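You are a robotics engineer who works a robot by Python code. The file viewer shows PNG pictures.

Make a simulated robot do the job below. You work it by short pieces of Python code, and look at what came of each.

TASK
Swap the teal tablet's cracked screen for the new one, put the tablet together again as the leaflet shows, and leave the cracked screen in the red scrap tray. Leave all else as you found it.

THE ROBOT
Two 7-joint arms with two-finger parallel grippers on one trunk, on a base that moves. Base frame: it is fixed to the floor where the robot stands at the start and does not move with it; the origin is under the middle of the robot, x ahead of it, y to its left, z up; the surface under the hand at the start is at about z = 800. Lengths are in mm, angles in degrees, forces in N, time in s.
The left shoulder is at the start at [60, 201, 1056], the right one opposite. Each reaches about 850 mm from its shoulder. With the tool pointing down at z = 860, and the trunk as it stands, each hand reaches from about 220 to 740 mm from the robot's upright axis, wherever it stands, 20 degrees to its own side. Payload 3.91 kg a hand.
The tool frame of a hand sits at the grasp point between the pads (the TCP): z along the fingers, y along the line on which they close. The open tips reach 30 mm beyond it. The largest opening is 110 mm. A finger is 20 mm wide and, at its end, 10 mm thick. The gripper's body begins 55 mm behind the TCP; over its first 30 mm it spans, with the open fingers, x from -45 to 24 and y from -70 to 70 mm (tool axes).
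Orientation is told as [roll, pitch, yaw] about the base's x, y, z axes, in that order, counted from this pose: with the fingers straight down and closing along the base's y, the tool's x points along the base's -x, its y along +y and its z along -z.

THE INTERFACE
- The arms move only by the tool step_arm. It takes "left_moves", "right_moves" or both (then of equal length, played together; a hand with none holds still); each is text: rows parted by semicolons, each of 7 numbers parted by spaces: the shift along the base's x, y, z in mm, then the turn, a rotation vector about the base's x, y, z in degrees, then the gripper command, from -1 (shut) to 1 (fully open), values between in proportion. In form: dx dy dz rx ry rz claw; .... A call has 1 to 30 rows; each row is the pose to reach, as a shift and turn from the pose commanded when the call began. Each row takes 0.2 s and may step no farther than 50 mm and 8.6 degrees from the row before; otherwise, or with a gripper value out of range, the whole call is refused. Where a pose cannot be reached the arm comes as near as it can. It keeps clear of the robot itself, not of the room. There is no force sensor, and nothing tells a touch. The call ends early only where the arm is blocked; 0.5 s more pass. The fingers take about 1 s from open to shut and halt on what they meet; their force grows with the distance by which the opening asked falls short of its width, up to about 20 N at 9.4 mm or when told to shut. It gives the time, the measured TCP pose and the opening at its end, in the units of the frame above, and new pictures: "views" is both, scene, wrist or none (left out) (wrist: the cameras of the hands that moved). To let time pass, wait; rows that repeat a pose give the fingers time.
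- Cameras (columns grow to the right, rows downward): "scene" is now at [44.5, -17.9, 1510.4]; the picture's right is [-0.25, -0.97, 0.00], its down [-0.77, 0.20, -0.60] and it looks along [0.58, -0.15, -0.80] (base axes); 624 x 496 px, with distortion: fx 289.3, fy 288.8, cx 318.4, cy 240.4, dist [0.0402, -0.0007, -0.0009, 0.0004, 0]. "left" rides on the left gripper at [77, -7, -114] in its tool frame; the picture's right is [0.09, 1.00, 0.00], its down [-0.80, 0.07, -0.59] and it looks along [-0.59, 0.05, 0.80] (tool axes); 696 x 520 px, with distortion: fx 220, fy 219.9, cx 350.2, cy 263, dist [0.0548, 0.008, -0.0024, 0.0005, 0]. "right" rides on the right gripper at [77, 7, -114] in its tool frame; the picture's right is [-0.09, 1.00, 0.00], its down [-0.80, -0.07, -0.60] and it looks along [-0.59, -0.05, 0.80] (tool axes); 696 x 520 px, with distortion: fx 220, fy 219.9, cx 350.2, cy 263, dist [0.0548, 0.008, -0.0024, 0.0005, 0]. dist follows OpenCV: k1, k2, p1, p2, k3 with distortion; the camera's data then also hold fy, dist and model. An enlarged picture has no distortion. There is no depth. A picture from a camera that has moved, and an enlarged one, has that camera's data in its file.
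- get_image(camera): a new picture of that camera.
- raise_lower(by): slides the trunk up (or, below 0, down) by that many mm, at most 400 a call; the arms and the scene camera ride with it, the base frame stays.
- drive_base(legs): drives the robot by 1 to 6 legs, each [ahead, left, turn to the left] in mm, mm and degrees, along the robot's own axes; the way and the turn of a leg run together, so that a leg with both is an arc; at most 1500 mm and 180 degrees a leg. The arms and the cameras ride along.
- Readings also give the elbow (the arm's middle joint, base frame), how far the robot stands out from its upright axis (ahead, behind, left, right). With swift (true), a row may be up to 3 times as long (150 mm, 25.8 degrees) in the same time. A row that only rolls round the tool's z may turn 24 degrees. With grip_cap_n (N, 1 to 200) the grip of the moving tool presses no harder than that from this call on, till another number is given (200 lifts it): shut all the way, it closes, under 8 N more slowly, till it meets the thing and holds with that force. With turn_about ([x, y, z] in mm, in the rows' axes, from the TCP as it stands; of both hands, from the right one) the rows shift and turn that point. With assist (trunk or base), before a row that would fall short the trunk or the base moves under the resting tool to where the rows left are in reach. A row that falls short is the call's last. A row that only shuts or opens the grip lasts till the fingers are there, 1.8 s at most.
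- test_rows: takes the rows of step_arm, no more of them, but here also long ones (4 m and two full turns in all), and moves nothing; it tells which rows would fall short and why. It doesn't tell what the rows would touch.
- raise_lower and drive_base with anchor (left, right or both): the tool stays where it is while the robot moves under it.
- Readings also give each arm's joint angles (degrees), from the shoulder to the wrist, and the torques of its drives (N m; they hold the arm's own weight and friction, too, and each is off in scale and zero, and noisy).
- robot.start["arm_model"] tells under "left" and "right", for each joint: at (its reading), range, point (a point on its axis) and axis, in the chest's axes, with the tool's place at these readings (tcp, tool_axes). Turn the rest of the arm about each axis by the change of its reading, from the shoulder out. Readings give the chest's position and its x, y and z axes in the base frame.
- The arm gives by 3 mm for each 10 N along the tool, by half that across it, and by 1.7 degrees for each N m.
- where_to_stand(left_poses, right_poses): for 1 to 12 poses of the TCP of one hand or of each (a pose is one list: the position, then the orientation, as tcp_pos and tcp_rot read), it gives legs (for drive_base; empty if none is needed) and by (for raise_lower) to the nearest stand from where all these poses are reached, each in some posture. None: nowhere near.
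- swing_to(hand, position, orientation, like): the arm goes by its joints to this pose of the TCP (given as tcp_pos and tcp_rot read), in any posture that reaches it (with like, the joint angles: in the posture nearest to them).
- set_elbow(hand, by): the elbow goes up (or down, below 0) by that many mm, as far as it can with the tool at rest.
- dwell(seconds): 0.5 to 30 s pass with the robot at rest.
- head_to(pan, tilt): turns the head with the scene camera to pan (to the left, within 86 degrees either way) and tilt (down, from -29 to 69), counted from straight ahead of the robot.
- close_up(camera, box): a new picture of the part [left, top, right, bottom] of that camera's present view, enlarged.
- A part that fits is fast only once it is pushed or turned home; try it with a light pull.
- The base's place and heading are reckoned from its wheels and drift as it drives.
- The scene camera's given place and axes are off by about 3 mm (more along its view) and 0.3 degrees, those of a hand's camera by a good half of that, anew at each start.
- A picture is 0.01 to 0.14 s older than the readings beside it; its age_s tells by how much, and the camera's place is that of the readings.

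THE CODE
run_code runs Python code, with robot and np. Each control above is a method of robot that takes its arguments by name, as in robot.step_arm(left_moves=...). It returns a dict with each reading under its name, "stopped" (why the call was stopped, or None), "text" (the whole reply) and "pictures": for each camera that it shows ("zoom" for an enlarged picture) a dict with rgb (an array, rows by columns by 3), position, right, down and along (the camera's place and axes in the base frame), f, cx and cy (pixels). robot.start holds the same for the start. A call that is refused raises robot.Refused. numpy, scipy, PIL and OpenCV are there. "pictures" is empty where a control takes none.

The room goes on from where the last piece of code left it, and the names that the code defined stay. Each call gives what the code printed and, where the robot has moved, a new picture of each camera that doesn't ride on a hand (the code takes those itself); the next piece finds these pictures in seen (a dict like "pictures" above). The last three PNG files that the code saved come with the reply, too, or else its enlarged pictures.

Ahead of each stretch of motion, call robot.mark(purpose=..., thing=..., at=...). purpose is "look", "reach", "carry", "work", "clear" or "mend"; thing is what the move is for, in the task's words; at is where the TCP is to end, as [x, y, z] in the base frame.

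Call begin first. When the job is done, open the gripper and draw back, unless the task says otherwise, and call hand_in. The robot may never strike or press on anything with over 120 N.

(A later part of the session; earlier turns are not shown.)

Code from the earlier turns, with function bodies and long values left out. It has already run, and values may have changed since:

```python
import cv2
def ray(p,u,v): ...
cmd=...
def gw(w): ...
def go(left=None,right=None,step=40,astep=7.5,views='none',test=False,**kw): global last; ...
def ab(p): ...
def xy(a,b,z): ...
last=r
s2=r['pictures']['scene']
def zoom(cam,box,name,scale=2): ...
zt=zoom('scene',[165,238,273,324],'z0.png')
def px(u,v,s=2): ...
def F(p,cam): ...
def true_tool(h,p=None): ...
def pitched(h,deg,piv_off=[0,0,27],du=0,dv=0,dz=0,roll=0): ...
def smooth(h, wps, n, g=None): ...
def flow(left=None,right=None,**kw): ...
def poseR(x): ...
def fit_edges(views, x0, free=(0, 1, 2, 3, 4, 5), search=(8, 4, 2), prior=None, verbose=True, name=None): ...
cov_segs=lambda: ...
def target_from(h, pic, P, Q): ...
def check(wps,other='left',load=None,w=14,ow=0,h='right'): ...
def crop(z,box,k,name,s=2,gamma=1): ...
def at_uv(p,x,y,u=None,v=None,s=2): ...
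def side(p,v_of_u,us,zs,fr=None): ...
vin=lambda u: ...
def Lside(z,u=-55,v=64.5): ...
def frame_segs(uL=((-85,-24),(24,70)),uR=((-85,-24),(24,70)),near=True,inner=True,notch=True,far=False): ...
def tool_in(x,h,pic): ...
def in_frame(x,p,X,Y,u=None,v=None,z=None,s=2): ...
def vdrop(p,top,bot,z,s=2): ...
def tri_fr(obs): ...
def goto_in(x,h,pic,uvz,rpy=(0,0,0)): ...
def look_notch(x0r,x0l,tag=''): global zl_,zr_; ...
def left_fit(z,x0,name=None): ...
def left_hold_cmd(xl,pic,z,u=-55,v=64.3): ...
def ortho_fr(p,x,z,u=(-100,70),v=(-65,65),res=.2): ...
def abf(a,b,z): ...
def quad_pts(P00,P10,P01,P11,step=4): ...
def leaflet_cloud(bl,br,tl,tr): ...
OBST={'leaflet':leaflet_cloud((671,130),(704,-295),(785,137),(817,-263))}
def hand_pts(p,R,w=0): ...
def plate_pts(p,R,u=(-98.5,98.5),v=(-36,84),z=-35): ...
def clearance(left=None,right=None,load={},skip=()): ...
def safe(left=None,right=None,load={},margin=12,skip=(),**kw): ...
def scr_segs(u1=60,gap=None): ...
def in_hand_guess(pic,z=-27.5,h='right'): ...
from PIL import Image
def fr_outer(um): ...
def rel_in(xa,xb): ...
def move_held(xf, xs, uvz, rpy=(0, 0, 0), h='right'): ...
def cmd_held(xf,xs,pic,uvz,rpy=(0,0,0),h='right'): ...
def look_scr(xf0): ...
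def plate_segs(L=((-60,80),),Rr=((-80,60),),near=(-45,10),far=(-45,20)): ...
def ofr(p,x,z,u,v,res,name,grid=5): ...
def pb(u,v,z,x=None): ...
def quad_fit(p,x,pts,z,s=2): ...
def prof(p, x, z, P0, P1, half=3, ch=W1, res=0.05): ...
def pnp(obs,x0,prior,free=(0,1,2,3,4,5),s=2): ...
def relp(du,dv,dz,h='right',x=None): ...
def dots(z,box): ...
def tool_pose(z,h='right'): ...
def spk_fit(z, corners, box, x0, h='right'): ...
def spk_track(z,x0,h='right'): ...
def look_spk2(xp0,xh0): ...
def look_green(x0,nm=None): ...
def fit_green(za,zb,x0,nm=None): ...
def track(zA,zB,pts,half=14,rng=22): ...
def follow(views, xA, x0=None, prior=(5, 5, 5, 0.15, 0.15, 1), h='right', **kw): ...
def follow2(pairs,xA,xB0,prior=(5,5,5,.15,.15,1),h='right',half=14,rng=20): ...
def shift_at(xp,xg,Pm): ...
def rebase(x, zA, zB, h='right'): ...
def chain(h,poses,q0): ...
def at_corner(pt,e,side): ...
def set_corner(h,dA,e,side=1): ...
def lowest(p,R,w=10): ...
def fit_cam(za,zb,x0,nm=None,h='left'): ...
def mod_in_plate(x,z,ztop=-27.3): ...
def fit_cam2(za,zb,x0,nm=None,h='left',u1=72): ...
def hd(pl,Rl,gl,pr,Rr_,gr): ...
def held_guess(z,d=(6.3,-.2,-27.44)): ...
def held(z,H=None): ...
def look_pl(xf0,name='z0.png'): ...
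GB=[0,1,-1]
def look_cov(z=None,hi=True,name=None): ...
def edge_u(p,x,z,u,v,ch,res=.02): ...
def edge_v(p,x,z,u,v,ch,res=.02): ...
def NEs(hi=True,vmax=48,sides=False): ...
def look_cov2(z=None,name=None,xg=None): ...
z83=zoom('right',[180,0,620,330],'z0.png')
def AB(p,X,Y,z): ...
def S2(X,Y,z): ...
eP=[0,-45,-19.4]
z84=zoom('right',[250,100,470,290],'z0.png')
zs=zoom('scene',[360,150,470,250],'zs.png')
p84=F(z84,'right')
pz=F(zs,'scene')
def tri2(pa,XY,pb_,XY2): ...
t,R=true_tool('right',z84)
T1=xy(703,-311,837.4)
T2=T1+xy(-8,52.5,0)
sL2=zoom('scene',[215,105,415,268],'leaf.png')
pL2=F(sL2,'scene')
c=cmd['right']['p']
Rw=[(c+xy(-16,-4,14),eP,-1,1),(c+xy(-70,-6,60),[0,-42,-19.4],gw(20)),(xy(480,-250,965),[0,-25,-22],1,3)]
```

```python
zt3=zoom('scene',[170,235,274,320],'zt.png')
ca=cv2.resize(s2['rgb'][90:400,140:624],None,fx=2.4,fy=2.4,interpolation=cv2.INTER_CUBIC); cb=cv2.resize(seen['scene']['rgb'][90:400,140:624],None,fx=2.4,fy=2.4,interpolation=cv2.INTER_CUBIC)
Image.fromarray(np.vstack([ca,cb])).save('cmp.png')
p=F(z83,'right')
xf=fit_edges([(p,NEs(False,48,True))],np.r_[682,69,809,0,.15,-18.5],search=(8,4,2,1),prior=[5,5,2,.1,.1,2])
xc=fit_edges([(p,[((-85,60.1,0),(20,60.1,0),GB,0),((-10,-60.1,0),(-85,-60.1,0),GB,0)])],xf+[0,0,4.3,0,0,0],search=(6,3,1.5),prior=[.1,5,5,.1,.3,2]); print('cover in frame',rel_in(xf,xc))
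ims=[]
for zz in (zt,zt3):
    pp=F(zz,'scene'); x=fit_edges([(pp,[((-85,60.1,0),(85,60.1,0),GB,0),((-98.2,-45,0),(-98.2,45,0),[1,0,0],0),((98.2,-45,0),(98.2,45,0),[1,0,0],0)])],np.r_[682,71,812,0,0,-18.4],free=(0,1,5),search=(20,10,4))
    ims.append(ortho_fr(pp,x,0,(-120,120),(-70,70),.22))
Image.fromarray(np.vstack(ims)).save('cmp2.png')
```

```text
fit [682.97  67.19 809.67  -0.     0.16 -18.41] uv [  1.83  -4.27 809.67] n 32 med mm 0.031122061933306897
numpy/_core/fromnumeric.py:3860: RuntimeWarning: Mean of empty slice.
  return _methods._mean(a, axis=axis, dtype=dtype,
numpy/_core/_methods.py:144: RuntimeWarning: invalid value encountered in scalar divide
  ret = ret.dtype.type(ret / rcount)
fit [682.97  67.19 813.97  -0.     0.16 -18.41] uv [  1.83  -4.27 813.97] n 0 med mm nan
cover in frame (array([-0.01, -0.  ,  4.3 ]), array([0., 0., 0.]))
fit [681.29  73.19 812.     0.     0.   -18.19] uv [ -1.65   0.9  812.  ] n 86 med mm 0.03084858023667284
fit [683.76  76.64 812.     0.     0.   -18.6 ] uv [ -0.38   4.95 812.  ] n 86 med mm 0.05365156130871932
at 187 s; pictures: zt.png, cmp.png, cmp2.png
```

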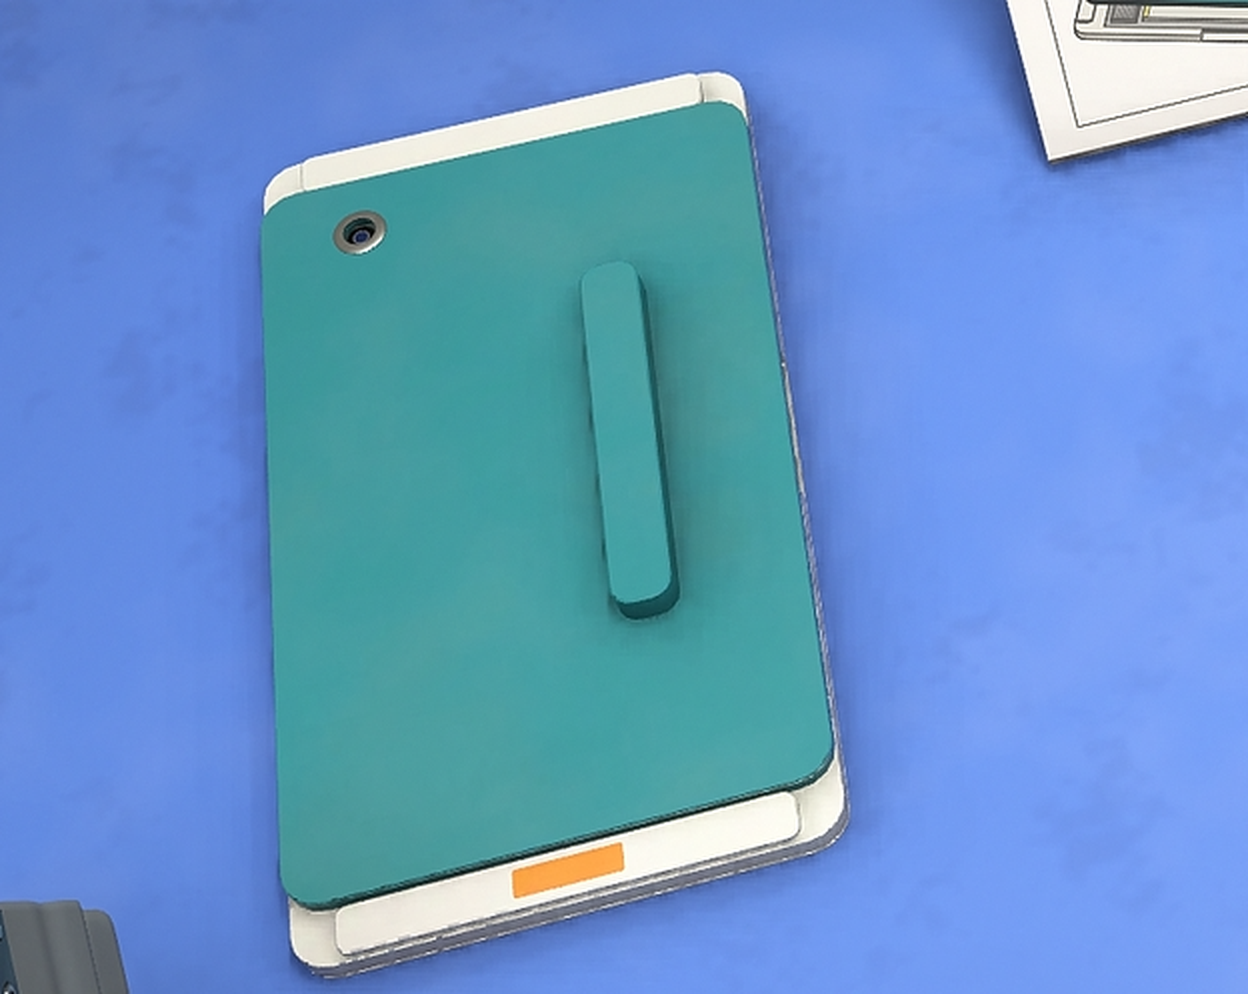

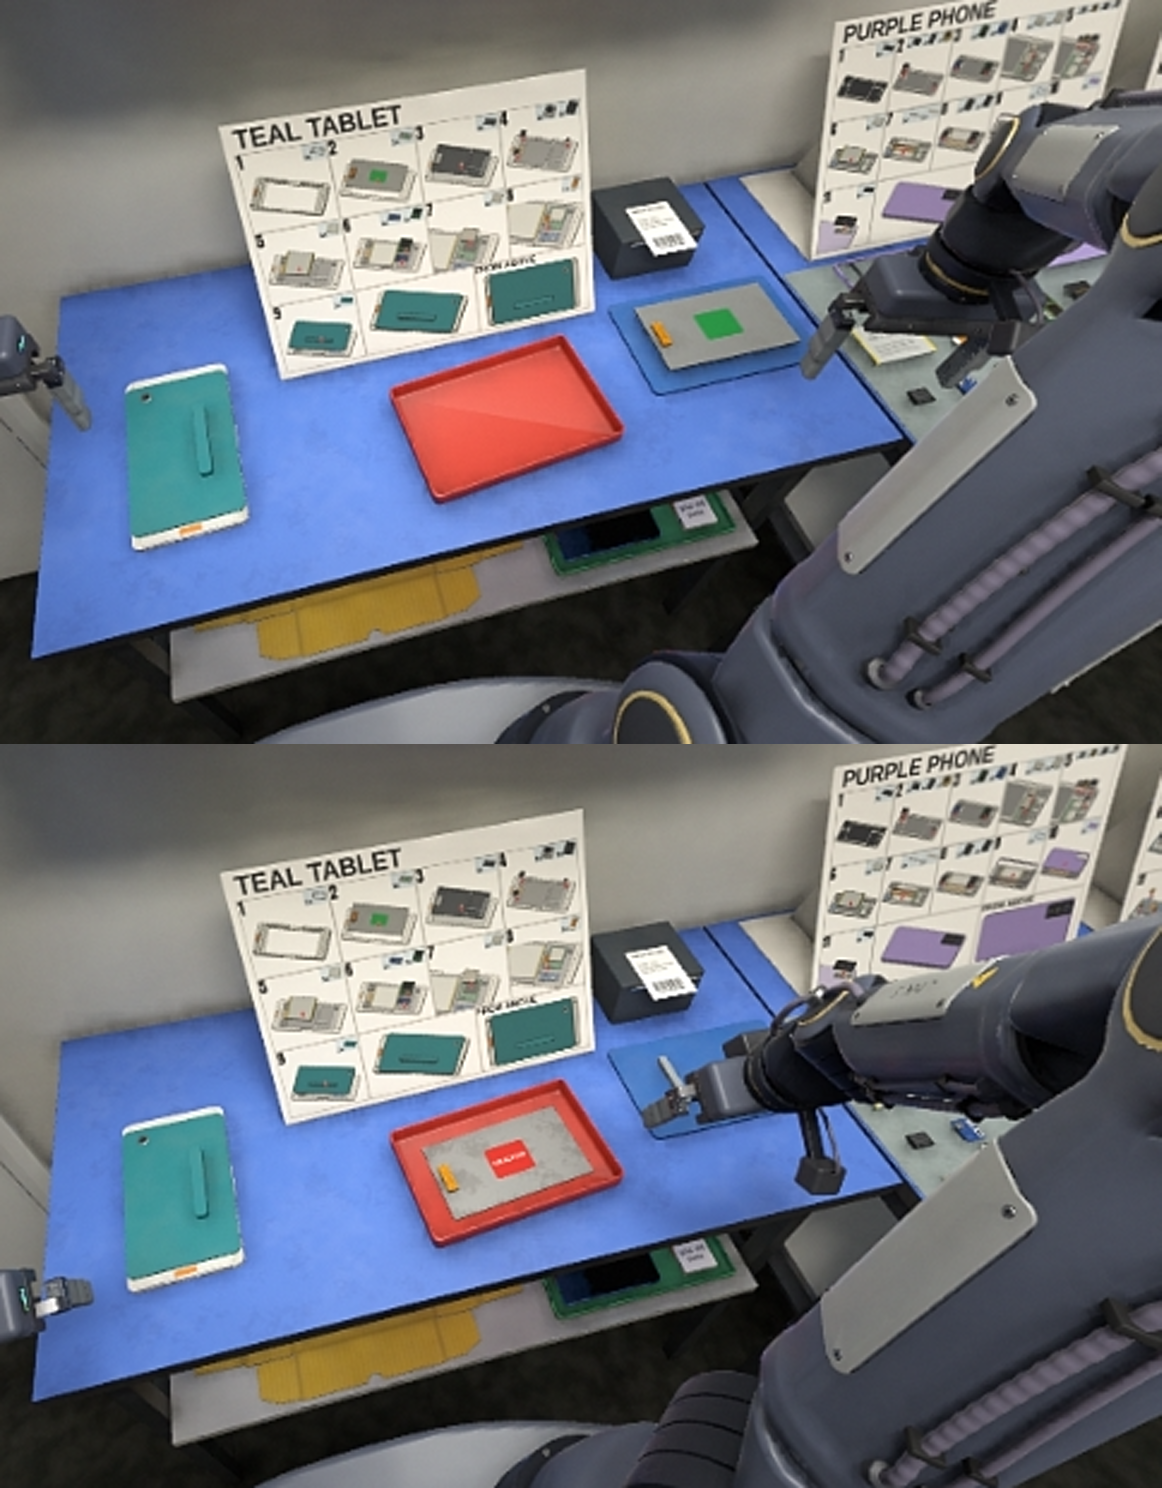

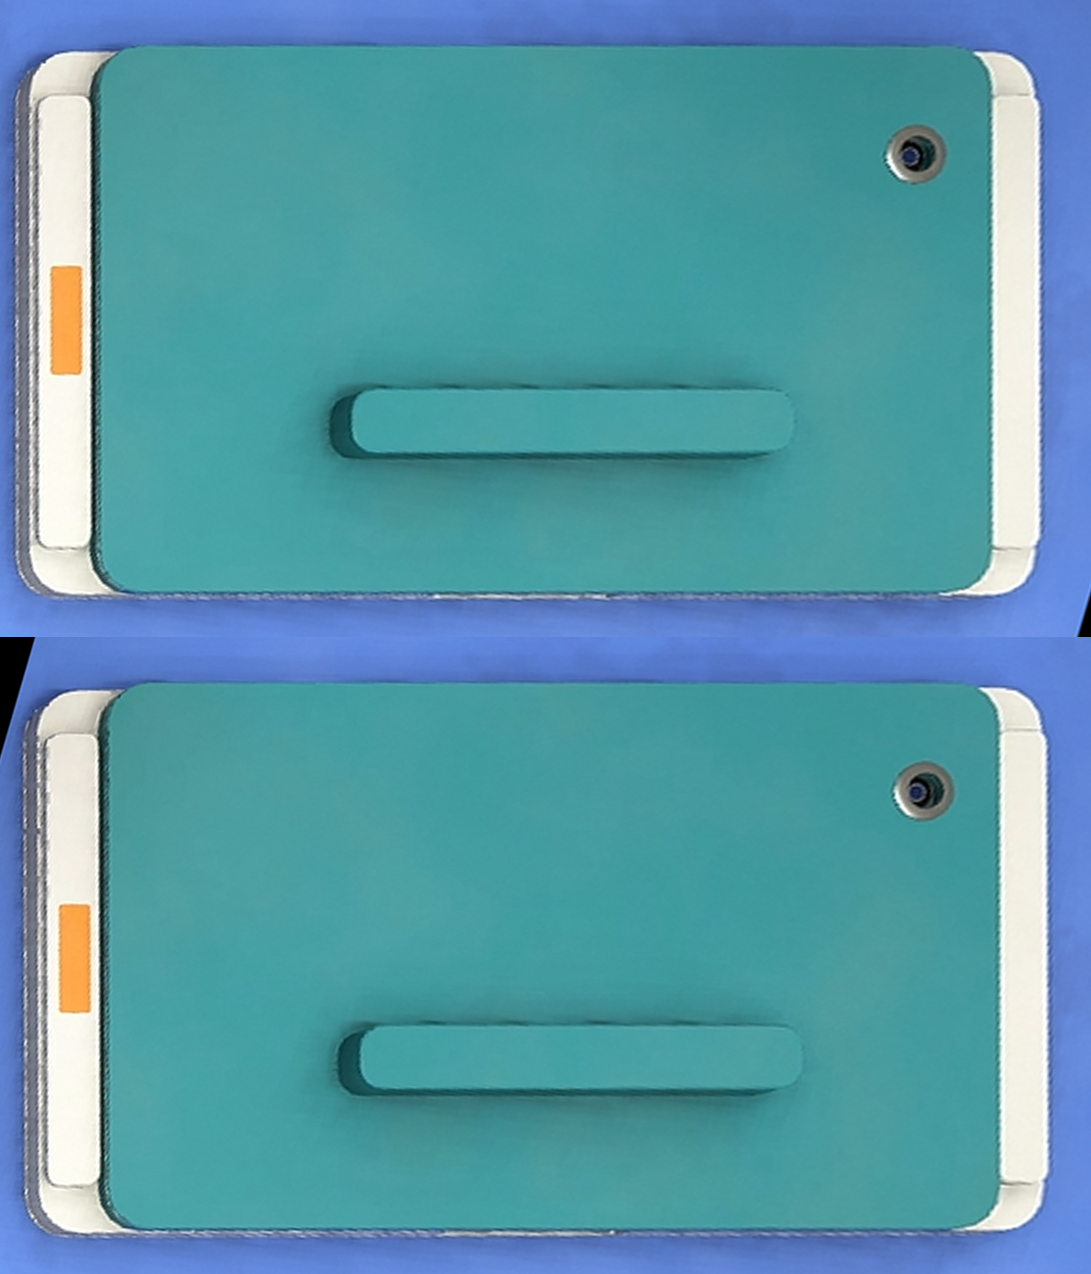

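```python
p=F(z83,'right')
xf=fit_edges([(p,NEs(False,48,True))],np.r_[685,74.5,809,0,.15,-18.5],search=(8,4,2,1),prior=[5,5,2,.1,.1,2])
xc=fit_edges([(p,[((-85,60.1,0),(20,60.1,0),GB,0),((-10,-60.1,0),(-85,-60.1,0),GB,0)])],xf+[0,0,4.3,0,0,0],search=(4,2,1),prior=[.1,5,5,.1,.3,2]); print('cover in frame',rel_in(xf,xc))
print(last['left_width'],last['right_width'])
```

```text
fit [686.05  76.76 808.66  -0.02   0.16 -18.41] uv [  1.75   5.79 808.66] n 48 med mm 0.03343117869457878
fit [686.05  76.69 812.9   -0.03   0.33 -18.63] uv [  1.78   5.71 812.9 ] n 44 med mm 0.01757215441173452
cover in frame (array([ 0.01, -0.08,  4.24]), array([ 0.  ,  0.17, -0.21]))
109.8 109.7
at 187 s; pictures: none, as the robot has not moved
```

Request:
hand_in()

```text
Handed in.
```

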